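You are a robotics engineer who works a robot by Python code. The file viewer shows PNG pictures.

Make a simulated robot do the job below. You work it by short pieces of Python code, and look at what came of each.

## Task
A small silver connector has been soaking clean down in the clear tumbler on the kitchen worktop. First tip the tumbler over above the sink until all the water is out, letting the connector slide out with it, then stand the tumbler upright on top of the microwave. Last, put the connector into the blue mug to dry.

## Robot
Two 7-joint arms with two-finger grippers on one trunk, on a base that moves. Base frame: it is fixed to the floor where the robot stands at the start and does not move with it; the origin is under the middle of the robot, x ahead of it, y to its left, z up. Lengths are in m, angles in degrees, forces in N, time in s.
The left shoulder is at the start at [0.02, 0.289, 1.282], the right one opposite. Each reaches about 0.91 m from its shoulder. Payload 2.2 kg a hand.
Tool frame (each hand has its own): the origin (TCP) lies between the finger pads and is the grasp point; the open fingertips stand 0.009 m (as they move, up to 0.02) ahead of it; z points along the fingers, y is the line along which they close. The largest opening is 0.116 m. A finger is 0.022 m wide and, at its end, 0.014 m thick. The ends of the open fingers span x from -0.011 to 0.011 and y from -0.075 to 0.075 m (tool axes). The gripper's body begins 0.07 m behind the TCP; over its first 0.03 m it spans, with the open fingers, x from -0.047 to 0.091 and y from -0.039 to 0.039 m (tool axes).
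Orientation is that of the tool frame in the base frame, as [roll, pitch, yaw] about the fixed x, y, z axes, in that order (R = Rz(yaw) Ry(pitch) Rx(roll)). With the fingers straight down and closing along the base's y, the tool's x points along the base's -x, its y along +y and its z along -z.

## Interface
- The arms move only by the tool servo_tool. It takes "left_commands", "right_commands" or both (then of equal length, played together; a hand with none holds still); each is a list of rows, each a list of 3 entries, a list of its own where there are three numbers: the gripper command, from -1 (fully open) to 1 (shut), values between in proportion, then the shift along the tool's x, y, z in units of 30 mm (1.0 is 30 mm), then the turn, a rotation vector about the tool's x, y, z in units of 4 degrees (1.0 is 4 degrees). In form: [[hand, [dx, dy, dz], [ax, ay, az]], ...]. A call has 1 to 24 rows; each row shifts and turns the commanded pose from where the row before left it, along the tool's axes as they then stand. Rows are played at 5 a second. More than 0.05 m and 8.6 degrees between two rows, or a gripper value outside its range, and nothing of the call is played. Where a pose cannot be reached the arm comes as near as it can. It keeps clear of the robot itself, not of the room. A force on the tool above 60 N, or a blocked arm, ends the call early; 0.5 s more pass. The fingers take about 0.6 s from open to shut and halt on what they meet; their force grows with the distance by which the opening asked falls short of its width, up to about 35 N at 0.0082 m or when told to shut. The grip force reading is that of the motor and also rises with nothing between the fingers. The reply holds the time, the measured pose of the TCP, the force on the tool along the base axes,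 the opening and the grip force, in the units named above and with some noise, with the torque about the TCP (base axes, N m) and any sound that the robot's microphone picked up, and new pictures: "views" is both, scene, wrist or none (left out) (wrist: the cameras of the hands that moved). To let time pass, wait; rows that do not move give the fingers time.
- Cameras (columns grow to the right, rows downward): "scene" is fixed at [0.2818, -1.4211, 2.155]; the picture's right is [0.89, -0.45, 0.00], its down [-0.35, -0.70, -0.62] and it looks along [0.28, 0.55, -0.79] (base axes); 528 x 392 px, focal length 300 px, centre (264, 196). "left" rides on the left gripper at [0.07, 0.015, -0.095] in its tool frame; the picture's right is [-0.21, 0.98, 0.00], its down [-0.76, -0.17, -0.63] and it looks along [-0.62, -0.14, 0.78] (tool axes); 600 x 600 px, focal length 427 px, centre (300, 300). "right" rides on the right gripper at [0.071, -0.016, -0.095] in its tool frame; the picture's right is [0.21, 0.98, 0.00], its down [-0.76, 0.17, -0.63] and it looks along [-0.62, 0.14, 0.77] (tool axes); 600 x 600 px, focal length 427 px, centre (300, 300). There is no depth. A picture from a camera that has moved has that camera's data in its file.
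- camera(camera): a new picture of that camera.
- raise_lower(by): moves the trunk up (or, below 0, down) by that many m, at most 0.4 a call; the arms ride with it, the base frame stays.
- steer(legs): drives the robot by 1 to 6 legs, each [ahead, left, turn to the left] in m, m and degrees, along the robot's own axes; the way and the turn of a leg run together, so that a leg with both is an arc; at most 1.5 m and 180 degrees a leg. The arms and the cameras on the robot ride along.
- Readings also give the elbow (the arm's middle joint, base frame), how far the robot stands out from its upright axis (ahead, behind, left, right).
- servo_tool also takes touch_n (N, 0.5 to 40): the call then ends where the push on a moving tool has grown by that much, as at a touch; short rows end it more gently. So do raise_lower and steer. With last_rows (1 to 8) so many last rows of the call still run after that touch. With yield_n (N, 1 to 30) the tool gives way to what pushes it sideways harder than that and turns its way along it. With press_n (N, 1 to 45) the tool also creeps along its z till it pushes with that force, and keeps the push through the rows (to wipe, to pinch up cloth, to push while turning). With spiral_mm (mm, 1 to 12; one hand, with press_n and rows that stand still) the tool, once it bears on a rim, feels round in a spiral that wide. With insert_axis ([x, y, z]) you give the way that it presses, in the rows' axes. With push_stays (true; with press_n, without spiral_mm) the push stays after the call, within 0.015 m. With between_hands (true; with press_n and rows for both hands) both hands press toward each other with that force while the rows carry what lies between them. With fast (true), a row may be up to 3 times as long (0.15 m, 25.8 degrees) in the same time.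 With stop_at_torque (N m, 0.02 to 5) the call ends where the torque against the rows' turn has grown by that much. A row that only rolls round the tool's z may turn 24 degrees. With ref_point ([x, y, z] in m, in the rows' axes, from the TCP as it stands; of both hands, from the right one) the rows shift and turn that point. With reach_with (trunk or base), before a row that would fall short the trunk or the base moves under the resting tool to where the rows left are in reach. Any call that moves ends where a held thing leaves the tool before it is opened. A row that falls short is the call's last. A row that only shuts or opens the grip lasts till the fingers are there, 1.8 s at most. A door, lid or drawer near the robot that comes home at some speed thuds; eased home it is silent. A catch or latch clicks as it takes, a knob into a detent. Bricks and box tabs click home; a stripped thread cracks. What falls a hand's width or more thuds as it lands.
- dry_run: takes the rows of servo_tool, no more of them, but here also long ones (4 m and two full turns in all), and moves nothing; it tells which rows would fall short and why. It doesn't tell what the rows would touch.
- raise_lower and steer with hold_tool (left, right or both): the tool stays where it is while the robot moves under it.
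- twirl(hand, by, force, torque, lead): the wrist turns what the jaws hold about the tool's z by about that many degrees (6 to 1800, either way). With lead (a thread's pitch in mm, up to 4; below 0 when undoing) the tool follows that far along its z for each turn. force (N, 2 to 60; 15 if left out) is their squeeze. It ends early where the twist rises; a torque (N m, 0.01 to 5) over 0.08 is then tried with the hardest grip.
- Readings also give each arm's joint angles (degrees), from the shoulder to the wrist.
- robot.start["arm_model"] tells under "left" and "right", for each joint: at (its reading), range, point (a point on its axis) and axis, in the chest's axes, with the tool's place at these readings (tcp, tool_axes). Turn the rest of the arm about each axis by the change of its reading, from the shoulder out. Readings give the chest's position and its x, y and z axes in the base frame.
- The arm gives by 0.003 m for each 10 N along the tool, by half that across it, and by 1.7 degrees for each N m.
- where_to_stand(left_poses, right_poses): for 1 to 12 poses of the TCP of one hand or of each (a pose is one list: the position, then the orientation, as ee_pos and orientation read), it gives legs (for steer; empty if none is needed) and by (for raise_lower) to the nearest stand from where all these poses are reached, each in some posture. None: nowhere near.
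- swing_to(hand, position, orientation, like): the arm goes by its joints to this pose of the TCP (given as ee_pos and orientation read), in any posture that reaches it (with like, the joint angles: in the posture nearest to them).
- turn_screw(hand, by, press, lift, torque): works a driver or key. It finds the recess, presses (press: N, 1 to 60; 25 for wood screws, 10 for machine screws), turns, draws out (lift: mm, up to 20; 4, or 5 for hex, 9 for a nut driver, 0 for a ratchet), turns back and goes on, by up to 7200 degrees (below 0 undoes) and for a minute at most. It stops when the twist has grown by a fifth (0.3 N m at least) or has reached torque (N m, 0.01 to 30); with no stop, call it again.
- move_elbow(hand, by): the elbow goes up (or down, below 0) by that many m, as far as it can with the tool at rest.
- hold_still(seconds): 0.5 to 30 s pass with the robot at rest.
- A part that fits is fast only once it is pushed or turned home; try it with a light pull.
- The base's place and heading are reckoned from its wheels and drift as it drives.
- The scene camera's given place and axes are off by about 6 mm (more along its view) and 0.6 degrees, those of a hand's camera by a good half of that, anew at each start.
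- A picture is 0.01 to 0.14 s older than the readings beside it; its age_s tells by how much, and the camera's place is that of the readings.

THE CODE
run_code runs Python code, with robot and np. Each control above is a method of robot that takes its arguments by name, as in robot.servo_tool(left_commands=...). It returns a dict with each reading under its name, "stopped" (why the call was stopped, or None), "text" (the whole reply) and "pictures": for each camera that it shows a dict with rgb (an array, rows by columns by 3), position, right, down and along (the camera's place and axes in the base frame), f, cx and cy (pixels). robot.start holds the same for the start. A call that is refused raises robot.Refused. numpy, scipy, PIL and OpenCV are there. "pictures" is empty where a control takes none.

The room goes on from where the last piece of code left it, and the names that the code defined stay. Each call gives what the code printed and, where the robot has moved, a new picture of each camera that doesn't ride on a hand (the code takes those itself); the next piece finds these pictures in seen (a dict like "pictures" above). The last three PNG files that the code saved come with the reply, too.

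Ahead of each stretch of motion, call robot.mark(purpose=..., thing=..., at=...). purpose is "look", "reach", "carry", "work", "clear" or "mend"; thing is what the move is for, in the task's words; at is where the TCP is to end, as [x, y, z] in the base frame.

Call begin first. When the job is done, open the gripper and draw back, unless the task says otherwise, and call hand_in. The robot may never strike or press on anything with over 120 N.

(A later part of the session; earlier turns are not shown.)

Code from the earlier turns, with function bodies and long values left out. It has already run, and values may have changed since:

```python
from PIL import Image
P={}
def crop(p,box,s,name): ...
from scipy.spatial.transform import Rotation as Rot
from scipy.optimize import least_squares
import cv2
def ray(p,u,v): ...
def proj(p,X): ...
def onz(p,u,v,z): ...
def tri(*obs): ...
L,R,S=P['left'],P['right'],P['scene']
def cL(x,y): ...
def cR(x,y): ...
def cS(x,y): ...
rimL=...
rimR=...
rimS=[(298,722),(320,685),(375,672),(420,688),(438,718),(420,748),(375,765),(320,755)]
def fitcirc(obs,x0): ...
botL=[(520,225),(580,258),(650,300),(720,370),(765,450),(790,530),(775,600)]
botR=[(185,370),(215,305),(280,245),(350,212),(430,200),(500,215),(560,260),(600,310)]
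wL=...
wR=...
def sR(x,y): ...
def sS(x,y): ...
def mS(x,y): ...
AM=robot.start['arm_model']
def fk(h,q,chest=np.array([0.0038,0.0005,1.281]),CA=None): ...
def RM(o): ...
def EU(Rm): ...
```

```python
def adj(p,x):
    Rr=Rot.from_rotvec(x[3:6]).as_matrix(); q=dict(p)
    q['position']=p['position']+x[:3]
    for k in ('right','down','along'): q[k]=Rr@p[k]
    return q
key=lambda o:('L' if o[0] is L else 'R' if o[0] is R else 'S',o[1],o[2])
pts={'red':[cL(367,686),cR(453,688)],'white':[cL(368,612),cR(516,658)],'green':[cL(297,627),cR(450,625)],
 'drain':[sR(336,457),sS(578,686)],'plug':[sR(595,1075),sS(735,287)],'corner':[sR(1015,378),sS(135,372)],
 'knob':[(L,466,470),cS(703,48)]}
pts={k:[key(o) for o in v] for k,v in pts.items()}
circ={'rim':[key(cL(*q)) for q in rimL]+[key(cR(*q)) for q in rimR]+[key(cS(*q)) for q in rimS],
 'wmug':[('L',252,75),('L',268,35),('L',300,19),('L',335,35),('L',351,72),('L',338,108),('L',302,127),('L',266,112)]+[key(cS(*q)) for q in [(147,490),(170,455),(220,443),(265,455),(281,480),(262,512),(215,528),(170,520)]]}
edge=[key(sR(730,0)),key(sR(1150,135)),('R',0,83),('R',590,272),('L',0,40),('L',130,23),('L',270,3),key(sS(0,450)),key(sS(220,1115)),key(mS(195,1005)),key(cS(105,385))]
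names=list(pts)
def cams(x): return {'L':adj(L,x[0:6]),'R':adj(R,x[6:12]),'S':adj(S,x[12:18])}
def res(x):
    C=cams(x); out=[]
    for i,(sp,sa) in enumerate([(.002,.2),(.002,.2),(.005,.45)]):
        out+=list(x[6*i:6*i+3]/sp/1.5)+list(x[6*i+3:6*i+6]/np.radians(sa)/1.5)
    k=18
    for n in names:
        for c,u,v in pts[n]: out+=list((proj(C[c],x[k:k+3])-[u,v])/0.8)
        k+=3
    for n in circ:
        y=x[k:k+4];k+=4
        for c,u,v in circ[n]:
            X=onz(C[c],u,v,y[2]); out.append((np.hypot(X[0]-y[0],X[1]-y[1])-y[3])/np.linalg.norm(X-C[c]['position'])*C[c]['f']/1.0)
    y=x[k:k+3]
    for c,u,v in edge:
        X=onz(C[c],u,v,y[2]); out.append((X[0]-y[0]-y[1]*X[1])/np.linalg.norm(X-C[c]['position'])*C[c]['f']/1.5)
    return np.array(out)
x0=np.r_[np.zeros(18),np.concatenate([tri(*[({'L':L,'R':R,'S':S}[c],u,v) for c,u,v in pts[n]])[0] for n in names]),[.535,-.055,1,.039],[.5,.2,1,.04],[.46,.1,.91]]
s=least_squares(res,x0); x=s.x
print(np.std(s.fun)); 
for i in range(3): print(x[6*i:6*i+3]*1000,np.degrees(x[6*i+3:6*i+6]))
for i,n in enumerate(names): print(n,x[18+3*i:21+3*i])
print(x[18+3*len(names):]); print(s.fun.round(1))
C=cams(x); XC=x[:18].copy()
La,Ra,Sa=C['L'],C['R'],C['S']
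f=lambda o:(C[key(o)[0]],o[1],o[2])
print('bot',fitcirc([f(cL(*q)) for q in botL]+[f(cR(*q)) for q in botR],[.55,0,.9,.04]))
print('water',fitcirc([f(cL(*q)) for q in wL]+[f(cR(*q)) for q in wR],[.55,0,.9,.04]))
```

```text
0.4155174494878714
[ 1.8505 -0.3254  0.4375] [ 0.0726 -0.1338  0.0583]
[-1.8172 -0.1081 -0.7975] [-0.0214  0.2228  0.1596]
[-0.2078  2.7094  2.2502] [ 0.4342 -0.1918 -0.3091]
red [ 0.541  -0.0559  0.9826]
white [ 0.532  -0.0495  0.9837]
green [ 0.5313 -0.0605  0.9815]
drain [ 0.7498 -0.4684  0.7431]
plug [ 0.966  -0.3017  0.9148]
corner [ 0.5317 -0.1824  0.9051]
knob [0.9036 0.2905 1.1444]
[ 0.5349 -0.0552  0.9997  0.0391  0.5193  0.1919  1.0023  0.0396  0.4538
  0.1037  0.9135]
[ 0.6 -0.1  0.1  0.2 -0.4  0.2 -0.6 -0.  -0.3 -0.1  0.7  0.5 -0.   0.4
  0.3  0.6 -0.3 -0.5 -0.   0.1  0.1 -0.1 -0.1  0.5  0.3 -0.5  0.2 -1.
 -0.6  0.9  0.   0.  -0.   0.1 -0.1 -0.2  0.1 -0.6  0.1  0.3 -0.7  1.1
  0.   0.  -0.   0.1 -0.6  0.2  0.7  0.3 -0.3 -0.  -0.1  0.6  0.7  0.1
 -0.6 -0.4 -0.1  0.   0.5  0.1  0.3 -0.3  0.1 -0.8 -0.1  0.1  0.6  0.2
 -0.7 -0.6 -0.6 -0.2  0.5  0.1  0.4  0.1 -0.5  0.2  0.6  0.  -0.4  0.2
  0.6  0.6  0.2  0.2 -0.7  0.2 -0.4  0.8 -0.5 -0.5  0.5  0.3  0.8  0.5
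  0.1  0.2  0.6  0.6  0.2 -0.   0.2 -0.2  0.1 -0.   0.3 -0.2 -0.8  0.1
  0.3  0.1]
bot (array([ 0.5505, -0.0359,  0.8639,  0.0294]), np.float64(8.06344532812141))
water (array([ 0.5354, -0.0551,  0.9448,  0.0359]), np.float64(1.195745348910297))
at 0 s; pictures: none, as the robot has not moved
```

```python
def r2(y):
    o=[]
    for p,u,v in [f(cL(*q)) for q in botL[:-1]]+[f(cR(*q)) for q in botR]:
        X=onz(p,u,v,y[0]); o.append(np.hypot(X[0]-.535,X[1]+.055)-y[1])
    return np.array(o)*1000
s=least_squares(r2,[.91,.034]); print('bottom',s.x,s.fun.round(1))
z=0.912
for n,q in dict(FL=(135,375),FR=(340,960),BR=(1085,725),inFL=(200,410),inFL2=(235,378),inFR=(365,850),inFR2=(440,885),inBR=(908,690),inBR2=(880,740),inBL=(680,295),inBL2=(630,282),tap=(857,465),wall=(1130,745)).items():
    print(n,onz(*f(sS(*q)),z))
for n,q in dict(inF=(780,415),inF2=(280,275),inL=(865,520),inL2=(715,990),inB=(610,1020),inB2=(400,990)).items():
    print('R',n,onz(*f(sR(*q)),z))
for n,q in dict(mwFLb=(267,375),mwFRb=(513,918)).items(): print(n,onz(*f(mS(*q)),z+.01))
for zz in (1.15,1.17,1.19): print(zz,[onz(*f(mS(*q)),zz) for q in [(277,222),(575,845),(1055,628),(675,92)]])
tap=onz(*f(sS(857,465)),z); nrm=np.array([0.1032,0.9947,0])
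for q in [(600,325),(600,220),(670,130),(790,90),(880,150),(870,370)]:
    o,d=ray(*f(sS(*q))); print('tap',o+d*((tap-o)@nrm)/(d@nrm))
# blue mug
mb=[(La,460+x/7,110+y/7) for x,y in [(205,500),(240,410),(350,305),(430,262),(510,250),(580,265)]]+[f(cS(*q)) for q in [(322,345),(345,370),(385,380),(420,368),(440,345)]]
mt=[(La,460+x/7,110+y/7) for x,y in [(500,640),(450,700),(415,790),(420,880),(455,935)]]+[f(cS(*q)) for q in [(307,240),(330,210),(375,196),(415,205),(430,230),(410,256),(365,268),(325,262)]]
print('mug bot',fitcirc(mb,[.64,.48,.91,.04]),'top',fitcirc(mt,[.64,.48,1.0,.04]))
print('shelf',[ (zz,onz(Sa,833/3,195/3,zz),onz(Sa,998/3,160/3,zz)) for zz in (1.4,1.45,1.5,1.55)])
```

```text
bottom [0.913  0.0348] [ 1.6 -0.4 -0.6 -0.8 -0.9  0.3  0.  -0.2 -0.1  0.4  0.8  0.3 -0.9  0.3]
FL [ 0.5343 -0.1866  0.912 ]
FR [ 0.4762 -0.7     0.912 ]
BR [ 0.9698 -0.7564  0.912 ]
inFL [ 0.5637 -0.2404  0.912 ]
inFL2 [ 0.5976 -0.2221  0.912 ]
inFR [ 0.5205 -0.6353  0.912 ]
inFR2 [ 0.5512 -0.6792  0.912 ]
inBR [ 0.8833 -0.6813  0.912 ]
inBR2 [ 0.8465 -0.7072  0.912 ]
inBL [ 0.9244 -0.2915  0.912 ]
inBL2 [ 0.8976 -0.2624  0.912 ]
tap [ 0.9545 -0.4974  0.912 ]
wall [ 0.9865 -0.7824  0.912 ]
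R inF [ 0.5576 -0.2551  0.912 ]
R inF2 [ 0.539 -0.409  0.912]
R inL [ 0.5952 -0.2219  0.912 ]
R inL2 [ 0.8862 -0.2502  0.912 ]
R inB [ 0.9214 -0.2966  0.912 ]
R inB2 [ 0.9178 -0.392   0.912 ]
mwFLb [ 0.5872 -0.906   0.922 ]
mwFRb [ 0.5472 -1.3572  0.922 ]
1.15 [array([ 0.5984, -0.8898,  1.15  ]), array([ 0.5526, -1.3535,  1.15  ]), array([ 0.9059, -1.3906,  1.15  ]), array([ 0.954 , -0.9287,  1.15  ])]
1.17 [array([ 0.5921, -0.9003,  1.17  ]), array([ 0.5473, -1.3548,  1.17  ]), array([ 0.8935, -1.3911,  1.17  ]), array([ 0.9406, -0.9384,  1.17  ])]
1.19 [array([ 0.5858, -0.9108,  1.19  ]), array([ 0.5419, -1.3561,  1.19  ]), array([ 0.8811, -1.3917,  1.19  ]), array([ 0.9273, -0.9481,  1.19  ])]
tap [ 0.7626 -0.4775  1.1164]
tap [ 0.7624 -0.4775  1.2023]
tap [ 0.805  -0.4819  1.257 ]
tap [ 0.8791 -0.4896  1.2642]
tap [ 0.9426 -0.4962  1.2   ]
tap [ 0.9551 -0.4975  1.0063]
mug bot (array([0.6949, 0.4161, 0.9131, 0.037 ]), np.float64(0.47767106435511986)) top (array([0.7018, 0.4229, 0.9974, 0.0415]), np.float64(0.3950655503413786))
shelf [(1.4, array([ 0.9936, -0.1611,  1.4   ]), array([ 1.3078, -0.1854,  1.4   ])), (1.45, array([ 0.9466, -0.2441,  1.45  ]), array([ 1.24  , -0.2668,  1.45  ])), (1.5, array([ 0.8995, -0.3272,  1.5   ]), array([ 1.1723, -0.3482,  1.5   ])), (1.55, array([ 0.8525, -0.4102,  1.55  ]), array([ 1.1045, -0.4296,  1.55  ]))]
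at 0 s; pictures: none, as the robot has not moved
```

```python
from scipy.spatial.transform import Slerp
from scipy.interpolate import CubicSpline, PchipInterpolator
UP=np.array([0,0,1.])
def side(psi,th):
    h=np.array([np.cos(np.radians(psi)),np.sin(np.radians(psi)),0]);t=np.radians(th)
    z=np.cos(t)*h-np.sin(t)*UP; x=np.sin(t)*h+np.cos(t)*UP
    return np.column_stack([x,np.cross(z,x),z])
def rot(ax,deg): return Rot.from_rotvec(np.asarray(ax,float)/np.linalg.norm(ax)*np.radians(deg)).as_matrix()
def slerp(A,B,s): return A@Rot.from_rotvec(Rot.from_matrix(A.T@B).as_rotvec()*s).as_matrix()
def ss(s): s=np.clip(s,0,1); return s*s*(3-2*s)
def trap(s,a=.25):
    s=np.clip(s,0,1); v=1/(1-a)
    return np.where(s<a,v*s*s/(2*a),np.where(s>1-a,1-v*(1-s)**2/(2*a),v*(s-a/2)))
def bez(pts,s):
    pts=[np.array(p,float) for p in pts]
    while len(pts)>1: pts=[a*(1-s)+b*s for a,b in zip(pts[:-1],pts[1:])]
    return pts[0]
def torows(p0,R0,path,g):
    rows=[];p,Rr=np.array(p0,float),R0
    for i,(pn,Rn) in enumerate(path):
        gi=g[i] if hasattr(g,'__len__') else g
        rows.append([float(gi),(Rr.T@(pn-p)/.03).tolist(),(np.degrees(Rot.from_matrix(Rr.T@Rn).as_rotvec())/4).tolist()]);p,Rr=pn,Rn
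    return rows
def rowmax(rows): return max(np.linalg.norm(r[1]) for r in rows)*.03,max(np.linalg.norm(r[2]) for r in rows)*4
def track(h,q,path,chest,CA=None,k=0.15):
    q=np.array(q,float);rg=np.array(AM[h]['range']);out=[]
    for pn,Rn in path:
        for it in range(25):
            T,A,pts,axs=fk(h,q,chest,CA)
            e=np.r_[pn-T,0.3*Rot.from_matrix(Rn@A.T).as_rotvec()]
            J=np.vstack([np.cross(axs,T-pts).T,0.3*axs.T])
            Ji=J.T@np.linalg.inv(J@J.T+1e-5*np.eye(6))
            dq=Ji@e
            if it<3:
                u=(q-rg.mean(1))/(np.diff(rg)[:,0]/2); dq+=(np.eye(7)-Ji@J)@(-k*u**5)
            dq*=min(1,.2/np.abs(dq).max())
            q=np.clip(q+np.degrees(dq),rg[:,0],rg[:,1])
        out.append((q.copy(),np.linalg.norm(e),pts[3].copy(),pts[5].copy()))
    return out
def show(o,step=3):
    for i in list(range(0,len(o),step))+[len(o)-1]: print(i,o[i][0].round(0),round(o[i][1],4),'el',o[i][2].round(2),'wr',o[i][3].round(3))
TB=np.array([.535,-.055,.913]); GZ=0.052; TH=14
WD=np.array([0.1032,0.9947,0]); WN=np.array([0.9947,-0.1032,0])
def reach_path(p0,R0,psi,n=22,back=.10):
    Rg=side(psi,TH); G=TB+UP*GZ; pre=G-Rg[:,2]*back
    return [(bez([p0,p0+[.06,-.02,0.0],pre-Rg[:,2]*.06+UP*.02,pre],float(trap(i/n))),slerp(R0,Rg,float(trap(i/n,.2)))) for i in range(1,n+1)],Rg,G
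DZ=-.17; chest=np.array([0.0088,0,1.279+DZ])
p0=np.array(robot.start['right_ee_pos'])+UP*DZ; R0=RM(robot.start['right_orientation'])
for psi in (60,75):
    path,Rg,G=reach_path(p0,R0,psi)
    path+=[(G-Rg[:,2]*b,Rg) for b in (.05,0)]
    o=track('right',AM['right']['at'],path,chest); print(psi,rowmax(torows(p0,R0,path,-1))); show(o)
    kk=np.cross(UP,WD)
    path=[(G+UP*.06,Rg)]+[(bez([G+UP*.06,[.62,-.3,1.03],[.64,-.4,1.0],[.645,-.42,.83]],s),rot(kk,60*ss(s*1.6-.6))@side(psi+(75-psi)*s,TH)) for s in np.linspace(0,1,16)]+[(np.array([.645,-.42,.83]),rot(kk,T)@side(75,TH)) for T in range(65,140,5)]
    o=track('right',o[-1][0],path,chest); show(o)
```

```text
60 (np.float64(0.050000000000000024), np.float64(7.590459501215718))
0 [167.  20.  27. 129. -29. -51.  44.] 0.0 el [ 0.13 -0.4   1.44] wr [ 0.342 -0.216  1.256]
3 [161.  30.  30. 126. -32. -56.  53.] 0.0 el [ 0.16 -0.46  1.41] wr [ 0.37  -0.248  1.253]
6 [153.  41.  32. 120. -29. -56.  63.] 0.0 el [ 0.18 -0.52  1.35] wr [ 0.409 -0.299  1.233]
9 [144.  49.  36. 117. -24. -50.  72.] 0.0 el [ 0.19 -0.55  1.3 ] wr [ 0.432 -0.336  1.197]
12 [136.  55.  39. 118. -19. -38.  80.] 0.0 el [ 0.2  -0.57  1.26] wr [ 0.435 -0.354  1.151]
15 [125.  58.  45. 121. -10. -21.  84.] 0.0 el [ 0.21 -0.59  1.21] wr [ 0.421 -0.349  1.099]
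18 [107.  61.  60. 125.   0.  -2.  82.] 0.0 el [ 0.22 -0.59  1.15] wr [ 0.397 -0.326  1.054]
21 [ 96.  62.  70. 127.   2.   5.  83.] 0.0 el [ 0.22 -0.6   1.12] wr [ 0.386 -0.313  1.04 ]
23 [ 88.  46.  77. 116.   1.  11.  83.] 0.0 el [ 0.3  -0.53  1.09] wr [ 0.434 -0.229  1.015]
0 [100.  46.  72. 118.   9.  11.  85.] 0.0 el [ 0.3  -0.53  1.15] wr [ 0.434 -0.229  1.075]
3 [105.  54.  65. 111.  10.  -8.  82.] 0.0 el [ 0.25 -0.57  1.16] wr [ 0.471 -0.323  1.075]
6 [107.  59.  59.  96.   8. -31.  81.] 0.0 el [ 0.23 -0.59  1.16] wr [ 0.515 -0.437  1.065]
9 [110.  57.  52.  82.  -1. -46.  84.] 0.0 el [ 0.23 -0.58  1.17] wr [ 0.549 -0.509  1.069]
12 [118.  48.  37.  74. -18. -49.  92.] 0.0 el [ 0.26 -0.55  1.21] wr [ 0.578 -0.508  1.095]
15 [116.  37.  26.  70. -28. -46.  96.] 0.0 el [ 0.31 -0.5   1.22] wr [ 0.602 -0.473  1.057]
18 [115.  29.  19.  70. -32. -42. 102.] 0.0 el [ 0.33 -0.45  1.22] wr [ 0.611 -0.437  1.034]
21 [117.  16.   8.  71. -36. -41. 112.] 0.0 el [ 0.35 -0.39  1.24] wr [ 0.617 -0.384  1.033]
24 [115.   4.  -1.  71. -39. -42. 121.] 0.0 el [ 0.37 -0.32  1.24] wr [ 0.622 -0.333  1.017]
27 [111.  -6.  -9.  68. -42. -47. 128.] 0.0 el [ 0.37 -0.26  1.21] wr [ 0.627 -0.288  0.989]
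30 [105. -12. -14.  64. -48. -56. 134.] 0.0 el [ 0.38 -0.22  1.17] wr [ 0.631 -0.251  0.95 ]
31 [102. -13. -15.  62. -51. -60. 136.] 0.0 el [ 0.38 -0.21  1.16] wr [ 0.632 -0.241  0.935]
75 (np.float64(0.05000000000000001), np.float64(6.969715972026031))
0 [167.  20.  27. 129. -29. -52.  44.] 0.0 el [ 0.13 -0.4   1.44] wr [ 0.342 -0.216  1.256]
3 [160.  30.  30. 125. -32. -57.  52.] 0.0 el [ 0.16 -0.45  1.41] wr [ 0.374 -0.245  1.253]
6 [150.  39.  33. 117. -28. -60.  59.] 0.0 el [ 0.19 -0.51  1.35] wr [ 0.427 -0.294  1.234]
9 [140.  45.  38. 110. -21. -58.  66.] 0.0 el [ 0.22 -0.53  1.3 ] wr [ 0.467 -0.334  1.2  ]
12 [131.  49.  42. 106. -13. -52.  71.] 0.0 el [ 0.23 -0.55  1.26] wr [ 0.489 -0.358  1.155]
15 [121.  52.  47. 106.  -3. -41.  74.] 0.0 el [ 0.24 -0.56  1.22] wr [ 0.49  -0.363  1.103]
18 [111.  55.  54. 110.   9. -27.  73.] 0.0 el [ 0.24 -0.57  1.17] wr [ 0.469 -0.352  1.056]
21 [105.  57.  59. 112.  14. -22.  71.] 0.0 el [ 0.24 -0.58  1.15] wr [ 0.458 -0.343  1.039]
23 [ 95.  43.  68. 106.  19. -13.  66.] 0.0 el [ 0.31 -0.52  1.12] wr [ 0.483 -0.25   1.015]
0 [106.  43.  64. 108.  21. -14.  72.] 0.0 el [ 0.3  -0.52  1.17] wr [ 0.483 -0.25   1.075]
3 [111.  49.  56. 101.  17. -28.  74.] 0.0 el [ 0.27 -0.55  1.18] wr [ 0.514 -0.34   1.075]
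6 [111.  54.  52.  87.  14. -46.  75.] 0.0 el [ 0.25 -0.57  1.17] wr [ 0.548 -0.449  1.065]
9 [112.  52.  46.  75.   6. -56.  78.] 0.0 el [ 0.26 -0.56  1.18] wr [ 0.572 -0.517  1.07 ]
12 [119.  44.  32.  70. -11. -54.  86.] 0.0 el [ 0.28 -0.53  1.22] wr [ 0.592 -0.512  1.097]
15 [117.  34.  21.  69. -21. -46.  91.] 0.0 el [ 0.31 -0.48  1.22] wr [ 0.606 -0.474  1.058]
18 [116.  26.  13.  70. -24. -41.  98.] 0.0 el [ 0.34 -0.44  1.23] wr [ 0.611 -0.437  1.034]
21 [117.  13.   3.  71. -28. -39. 107.] 0.0 el [ 0.35 -0.37  1.24] wr [ 0.617 -0.384  1.033]
24 [115.   1.  -6.  71. -31. -40. 116.] 0.0 el [ 0.37 -0.3   1.24] wr [ 0.622 -0.333  1.017]
27 [110.  -9. -14.  68. -35. -45. 125.] 0.0 el [ 0.37 -0.24  1.21] wr [ 0.627 -0.288  0.989]
30 [104. -14. -18.  64. -43. -54. 132.] 0.0 el [ 0.38 -0.21  1.17] wr [ 0.631 -0.251  0.95 ]
31 [102. -15. -19.  62. -46. -58. 134.] 0.0 el [ 0.38 -0.2   1.15] wr [ 0.632 -0.241  0.935]
at 0 s; pictures: none, as the robot has not moved
```

```python
def pose(r,h): return np.array(r[h+'_ee_pos']),RM(r[h+'_orientation'])
def brief(r,h):
    print('t',r['time'],'stopped',r['stopped'],'| pos',r[h+'_ee_pos'],r[h+'_orientation'],'F',r[h+'_force'],'M',r[h+'_moment'],'w',r[h+'_width'],r[h+'_finger_force'],'q',r[h+'_joint angles'],'el',r[h+'_elbow'],'chest',r['chest position'],r['robot x, y, heading'])
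    for l in r['text'].split('\n'):
        if 'sound' in l.lower() or 'heard' in l.lower() or 'short' in l.lower(): print(l)
PSI=78
Rg=side(PSI,TH); G=TB+UP*GZ
robot.mark(purpose='reach',thing='clear tumbler',at=G.tolist())
r=robot.raise_lower(by=DZ); brief(r,'right')
p0,R0=pose(r,'right')
path,Rg,G=reach_path(p0,R0,PSI,n=20)
rows=torows(p0,R0,path,-1); print(rowmax(rows))
d=robot.dry_run(right_commands=rows); print(d['text'])
```

```text
t 2.6 stopped None | pos [0.3396, -0.2128, 1.0488] [180.0, 0.0, -180.0] F [-0.3, -0.2, -0.1] M [0.0, 0.01, 0.0] w 0.1145 0.2 q [168.7, 17.0, 25.2, 129.5, -26.5, -50.2, 40.6] el [0.1163, -0.3867, 1.4512] chest [0.0035, -0.0, 1.1113] [0.0007, -0.0013, 0.0]
(np.float64(0.01528593125442804), np.float64(7.53376797379742))
every row is in reach
at 3 s; pictures: scene
```

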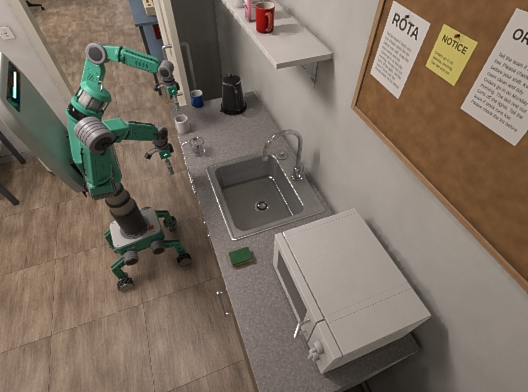

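```python
HP=np.array([[x,y,z] for x in(-.011,.011) for y in(-.078,.078) for z in(.012,-.04)]+[[x,y,z] for x in(-.05,.095) for y in(-.04,.04) for z in(-.07,-.11)]+[[x,y,z] for x in(-.05,.05) for y in(-.05,.05) for z in(-.15,-.25)])
cl=[(min((HP@Rn.T+pn)[:,2]),min(np.linalg.norm((HP@Rn.T+pn)[:,:2]-TB[:2],axis=1))) for pn,Rn in path]
print(np.min(cl,0))
assert np.min(cl,0)[0]>0.935
r=robot.servo_tool(right_commands=rows,views='wrist'); brief(r,'right')
def fixcam(p,h,r):
    # apply the mount correction found at the start, carried along with the tool
    xs=XC[0:6] if h=='left' else XC[6:12]
    Q=RM(r[h+'_orientation'])@RM(robot.start[h+'_orientation']).T
    return adj(p,np.r_[Q@xs[:3],Q@xs[3:]])
def snap(h):
    rr=robot.camera(camera=h); return fixcam(rr['pictures'][h],h,r)
def overlay(p,curves,name,s=2,box=None):
    im=cv2.resize(np.ascontiguousarray(p['rgb']),None,fx=s,fy=s,interpolation=cv2.INTER_CUBIC)
    for c in curves:
        for u,v in proj(p,np.atleast_2d(c)): cv2.circle(im,(int(round((u)*s)),int(round((v)*s))),1,(255,0,0),-1)
    im=Image.fromarray(im)
    if box: im=im.crop([int(b*s) for b in box])
    im.save(name)
def circle(c,rad,n=48,Rr=np.eye(3)): a=np.linspace(0,2*np.pi,n,endpoint=False); return np.array(c)+(np.c_[np.cos(a),np.sin(a),0*a]*rad)@Rr.T
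R1=snap('right'); L1=snap('left')
overlay(R1,[circle(TB,.0348),circle(TB+UP*.0867,.0391)],'a.png')
Image.fromarray(L1['rgb']).save('b.png')
```

```text
[0.9576 0.0983]
t 7.7 stopped None | pos [0.5146, -0.1494, 0.9903] [-179.7, -76.2, 77.9] F [-0.1, 0.3, 0.9] M [0.01, 0.01, 0.02] w 0.1145 0.1 q [119.2, 47.8, 39.2, 109.2, 39.3, -31.8, 50.0] el [0.2572, -0.544, 1.2159] chest [0.0036, -0.0018, 1.1102] [0.0007, -0.0013, 0.0]
at 8 s; pictures: scene, a.png, b.png
```

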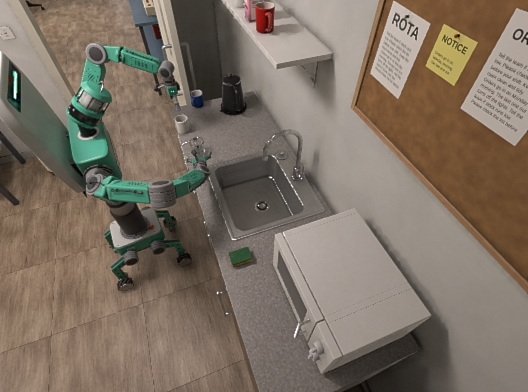

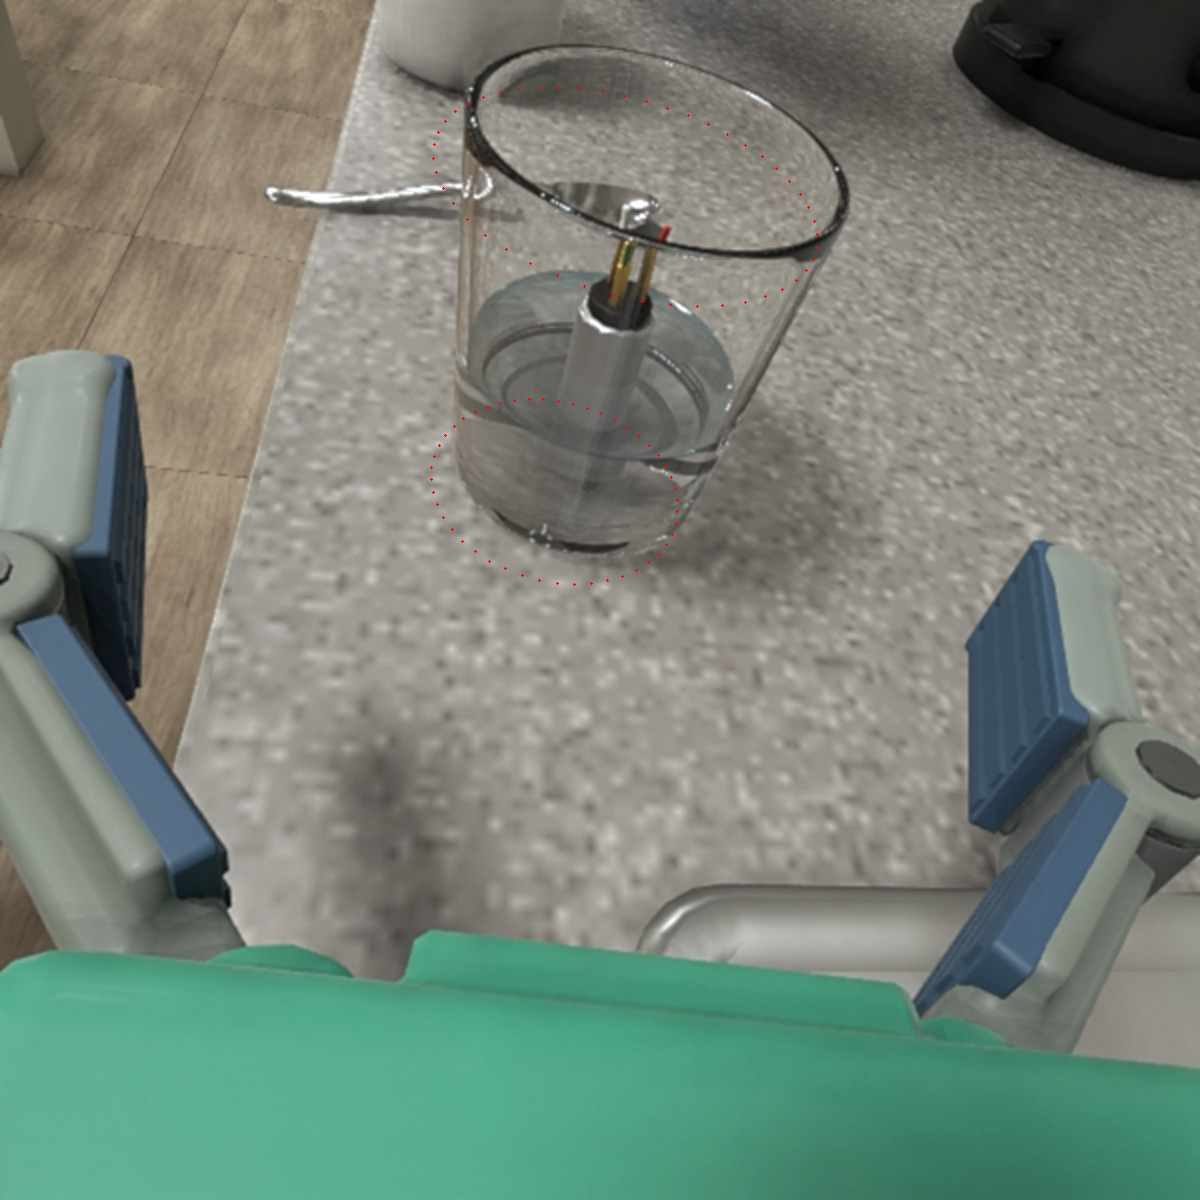

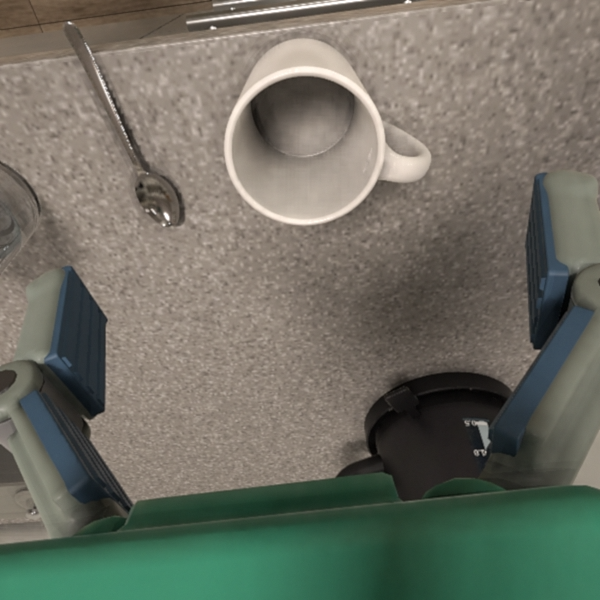

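```python
rr=robot.camera(camera='right'); R1r=rr['pictures']['right']; print(rr['text']); print({k:v for k,v in R1r.items() if k!='rgb'})
L1r=robot.camera(camera='left')['pictures']['left']
crop(R1r,(200,0,450,300),4,'a.png')
crop(L1r,(0,0,450,280),3,'b.png')
crop(L,(120,0,400,170),4.5,'c.png')
```

```text
taken
{'position': array([ 0.4846, -0.2192,  1.0819]), 'right': array([ 0.9665, -0.1513,  0.2074]), 'down': array([-0.0023, -0.8129, -0.5823]), 'along': array([ 0.2567,  0.5624, -0.786 ]), 'f': 427.0, 'cx': 300.0, 'cy': 300.0, 'age_s': 0.048}
at 8 s; pictures: a.png, b.png, c.png
```

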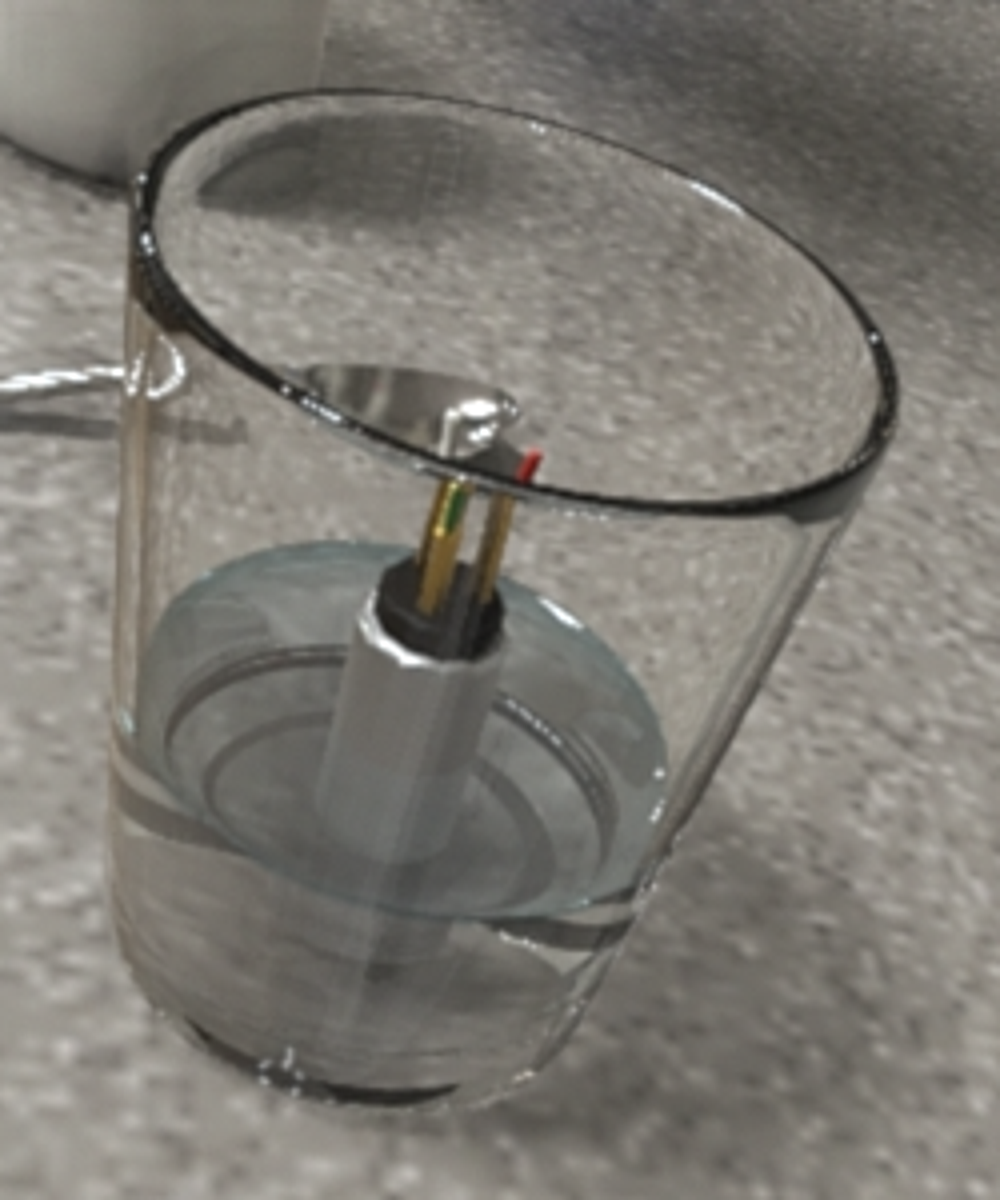

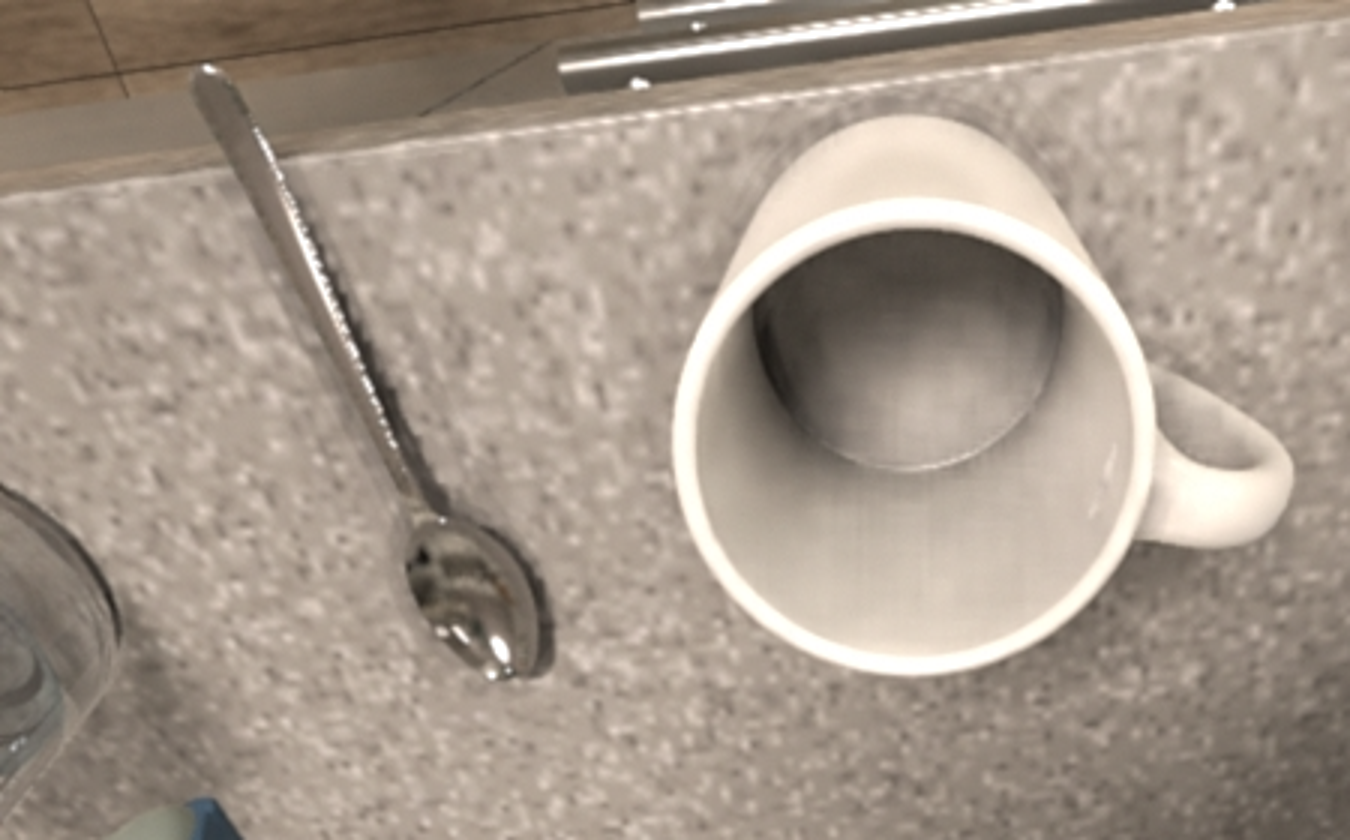

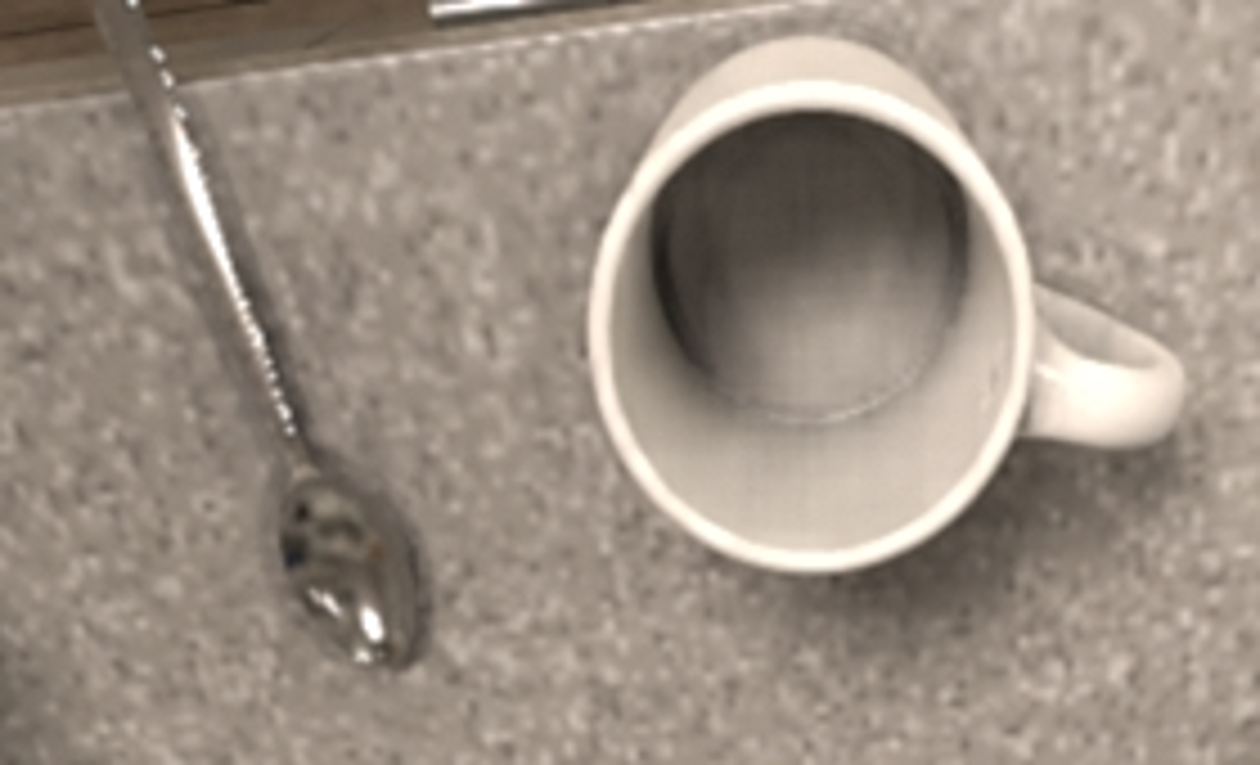

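```python
def mount(p,x):
    B=np.column_stack([p['right'],p['down'],p['along']]); return adj(p,np.r_[B@x[:3],B@x[3:6]])
V={'L':(L,0),'R':(R,1),'S':(S,2),'R1':(R1r,1),'L1':(L1r,0)}
a1=lambda x,y:('R1',200+x/4,y/4); b1=lambda x,y:('L1',x/3,y/3); c1=lambda x,y:('L',120+x/4.5,y/4.5)
pts['red']=pts['red'][:2]+[a1(536,452)]; pts['green']=pts['green'][:2]+[a1(462,490)]; pts['white']=pts['white'][:2]+[a1(451,412)]
pts['spoontip']=[b1(207,67),('R1',133,96),('R',527,238)]
pts['spoonend']=[b1(505,680),c1(378,668),a1(518,405)]
circ['rim']=circ['rim'][:41]+[a1(*q) for q in [(143,235),(160,165),(230,108),(330,90),(440,102),(540,128),(700,190),(800,260),(875,340),(892,400),(865,465),(800,497),(700,508),(600,502),(500,483),(400,448),(290,392),(200,325),(160,280)]]
circ['wmug']=[c1(*q) for q in [(588,330),(630,185),(720,100),(810,80),(920,107),(1000,195),(1034,320),(1000,460),(920,545),(810,574),(700,545),(615,450)]]+[b1(*q) for q in [(673,430),(710,310),(800,228),(915,197),(1040,232),(1125,325),(1156,440),(1115,570),(1020,655),(915,677),(800,650),(705,560)]]+[key(cS(*q)) for q in [(147,490),(170,455),(220,443),(265,455),(281,480),(262,512),(215,528),(170,520)]]
circ['water']=[key(cL(*q)) for q in wL[:7]]+[key(cR(*q)) for q in wR]+[a1(*q) for q in [(140,680),(180,590),(250,548),(330,540),(540,590),(620,660),(665,750)]]
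edge2=[e for e in edge if e[0]!='L']+[c1(0,113),c1(400,58),c1(800,3),b1(0,197),b1(700,110),b1(1340,22),('R1',187,0),('R1',125,240),('R1',92,365)]
names=list(pts)
def cams2(x):
    return {k:adj(mount(p,x[6*i:6*i+6]),x[18+6*j:24+6*j]) for j,(k,(p,i)) in enumerate(V.items())}
def res2(x):
    C=cams2(x); out=[]
    for i,(sp,sa) in enumerate([(.003,.3),(.003,.3),(.006,.5)]):
        out+=list(x[6*i:6*i+3]/sp)+list(x[6*i+3:6*i+6]/np.radians(sa))
    for j in range(5): out+=list(x[18+6*j:21+6*j]/.001)+list(x[21+6*j:24+6*j]/np.radians(.1))
    k=48
    for n in names:
        for c,u,v in pts[n]: out+=list((proj(C[c],x[k:k+3])-[u,v])/0.8)
        k+=3
    for n in circ:
        y=x[k:k+4];k+=4
        for c,u,v in circ[n]:
            X=onz(C[c],u,v,y[2]); out.append((np.hypot(X[0]-y[0],X[1]-y[1])-y[3])/np.linalg.norm(X-C[c]['position'])*C[c]['f']/1.2)
    y=x[k:k+3]
    for c,u,v in edge2:
        X=onz(C[c],u,v,y[2]); out.append((X[0]-y[0]-y[1]*X[1])/np.linalg.norm(X-C[c]['position'])*C[c]['f']/1.5)
    return np.array(out)
x0=np.r_[np.zeros(48),np.concatenate([tri(*[(V[c][0],u,v) for c,u,v in pts[n]])[0] for n in names]),[.535,-.055,1,.039],[.5,.2,1,.04],[.535,-.055,.945,.036],[.46,.1,.91]]
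s=least_squares(res2,x0,x_scale=.01); x=s.x
print(np.std(s.fun))
for i in range(8): print(x[6*i:6*i+3]*1000,np.degrees(x[6*i+3:6*i+6]))
for i,n in enumerate(names): print(n,x[48+3*i:51+3*i])
print(x[48+3*len(names):]); print(s.fun.round(1))
C=cams2(x); XM={'left':x[0:6].copy(),'right':x[6:12].copy(),'scene':x[12:18].copy()}
```

```text
0.6206185729150198
[2.3926 3.429  1.0932] [-0.4017  0.2766 -0.0586]
[-1.6799  4.1858 -1.7163] [ 0.2023  0.4691 -0.309 ]
[ 0.9313 -3.5492 -0.1933] [0.6393 0.2368 0.0492]
[0.5681 0.5408 0.0735] [ 0.0316 -0.0402  0.0017]
[ 0.1364  0.348  -0.2426] [0.0011 0.0389 0.0218]
[0.0563 0.0548 0.0652] [ 0.0201 -0.017  -0.0074]
[-0.6128 -0.583   0.0314] [-0.0209 -0.0361 -0.0029]
[-0.1479 -0.3606  0.0725] [-0.0219 -0.0077  0.0227]
red [ 0.5463 -0.0524  0.9842]
white [ 0.5375 -0.0463  0.9844]
green [ 0.5372 -0.0576  0.9819]
drain [ 0.7567 -0.465   0.745 ]
plug [ 0.9729 -0.2968  0.9172]
corner [ 0.5368 -0.18    0.9073]
knob [0.9074 0.2946 1.1482]
spoontip [0.4494 0.0665 0.9117]
spoonend [0.5873 0.0737 0.9221]
[ 0.5401 -0.0517  1.0019  0.0393  0.5233  0.1945  1.0056  0.04    0.5403
 -0.052   0.9482  0.0351  0.4603  0.1016  0.9106]
[ 0.8  1.1  0.4 -1.3  0.9 -0.2 -0.6  1.4 -0.6  0.7  1.6 -1.   0.2 -0.6
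 -0.   1.3  0.5  0.1  0.6  0.5  0.1  0.3 -0.4  0.   0.1  0.3 -0.2  0.
  0.4  0.2  0.1  0.1  0.1  0.2 -0.2 -0.1 -0.6 -0.6  0.  -0.2 -0.4 -0.
 -0.1 -0.4  0.1 -0.2 -0.1  0.2  0.  -0.3 -0.  -0.3  0.2 -0.1  0.3  0.1
 -0.6 -1.3  0.2 -0.4  0.8 -1.  -1.9  0.3 -0.1 -0.5  0.   0.  -0.1  0.1
 -0.1 -0.2  0.1 -0.6  0.1  0.3 -0.7  1.2  0.   0.  -0.   0.2 -0.   0.3
  0.3 -0.3  0.1 -1.2  0.2  0.2 -0.2 -0.3  0.   0.  -0.9 -0.1  0.4  0.1
 -0.3 -0.1 -0.2  0.4  0.4 -0.  -0.6 -0.4 -0.2 -0.1  0.2 -0.2 -0.1 -0.1
  0.3 -0.4  0.2  0.3  0.6  0.3 -0.5 -0.4 -0.5 -0.1  0.4  0.1  0.4  0.1
 -0.3  0.2  0.4 -0.  -0.4  0.1  0.5  0.5  0.3 -0.  -1.4  0.6  1.9  0.5
 -1.2 -0.3 -1.3  0.3  0.4  1.1  0.7 -0.5 -0.5  0.  -0.3 -0.4  0.2  0.8
  0.  -0.   0.4  0.2  0.6 -0.  -0.2 -0.1  0.  -0.3  0.3  0.3 -0.2  0.
 -0.2  0.1 -0.  -0.7  0.1  0.1  0.6 -0.3 -0.2 -0.1  0.2  0.6  0.4  0.1
  0.1  0.5  0.5  0.2 -0.6  0.1  0.1 -0.6 -0.4 -0.5 -0.5  0.7  2.4  2.3
  1.1  0.9 -0.5 -1.5  0.6  1.3  1.2  1.1 -1.3 -1.6 -1.3  0.6  0.3  2.
 -0.6 -2.   0.  -0.1  0.2 -0.6 -1.  -0.1  0.1 -0.   0.2  0.1  0.  -0.2
  0.5 -0.1  0.   0.1 -0.2]
at 8 s; pictures: none, as the robot has not moved
```

```python
def snap(h): return mount(robot.camera(camera=h)['pictures'][h],XM[h])
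TB=np.array([.5402,-.0518,.913]); GZ=.050; G=TB+UP*GZ
def gw(w): return 1-2*w/.1145
p0,R0=pose(r,'right')
n=9
path=[(bez([p0,G-Rg[:,2]*.05,G],float(trap(i/n,.35))),slerp(R0,Rg,i/n)) for i in range(1,n+1)]+[(G,Rg)]*4
g=[-1]*(n-1)+[gw(.10),gw(.085),gw(.074),1,1]
rows=torows(p0,R0,path,g); print(rowmax(rows))
robot.mark(purpose='reach',thing='clear tumbler',at=G.tolist())
r=robot.servo_tool(right_commands=rows); brief(r,'right')
R2=snap('right')
overlay(R2,[circle(TB,.0348),circle(TB+UP*.089,.0393)],'a.png',s=1.5)
```

```text
(np.float64(0.018077250381035734), np.float64(0.03177017754452223))
t 11.3 stopped None | pos [0.5401, -0.0526, 0.962] [178.7, -75.8, 79.2] F [1.1, -1.6, 2.3] M [0.02, 0.04, 0.0] w 0.0742 32.7 q [106.3, 36.9, 52.0, 103.4, 47.8, -22.6, 42.5] el [0.3201, -0.4871, 1.1767] chest [0.0042, -0.0008, 1.1107] [0.0007, -0.0013, 0.0]
at 11 s; pictures: scene, a.png
```

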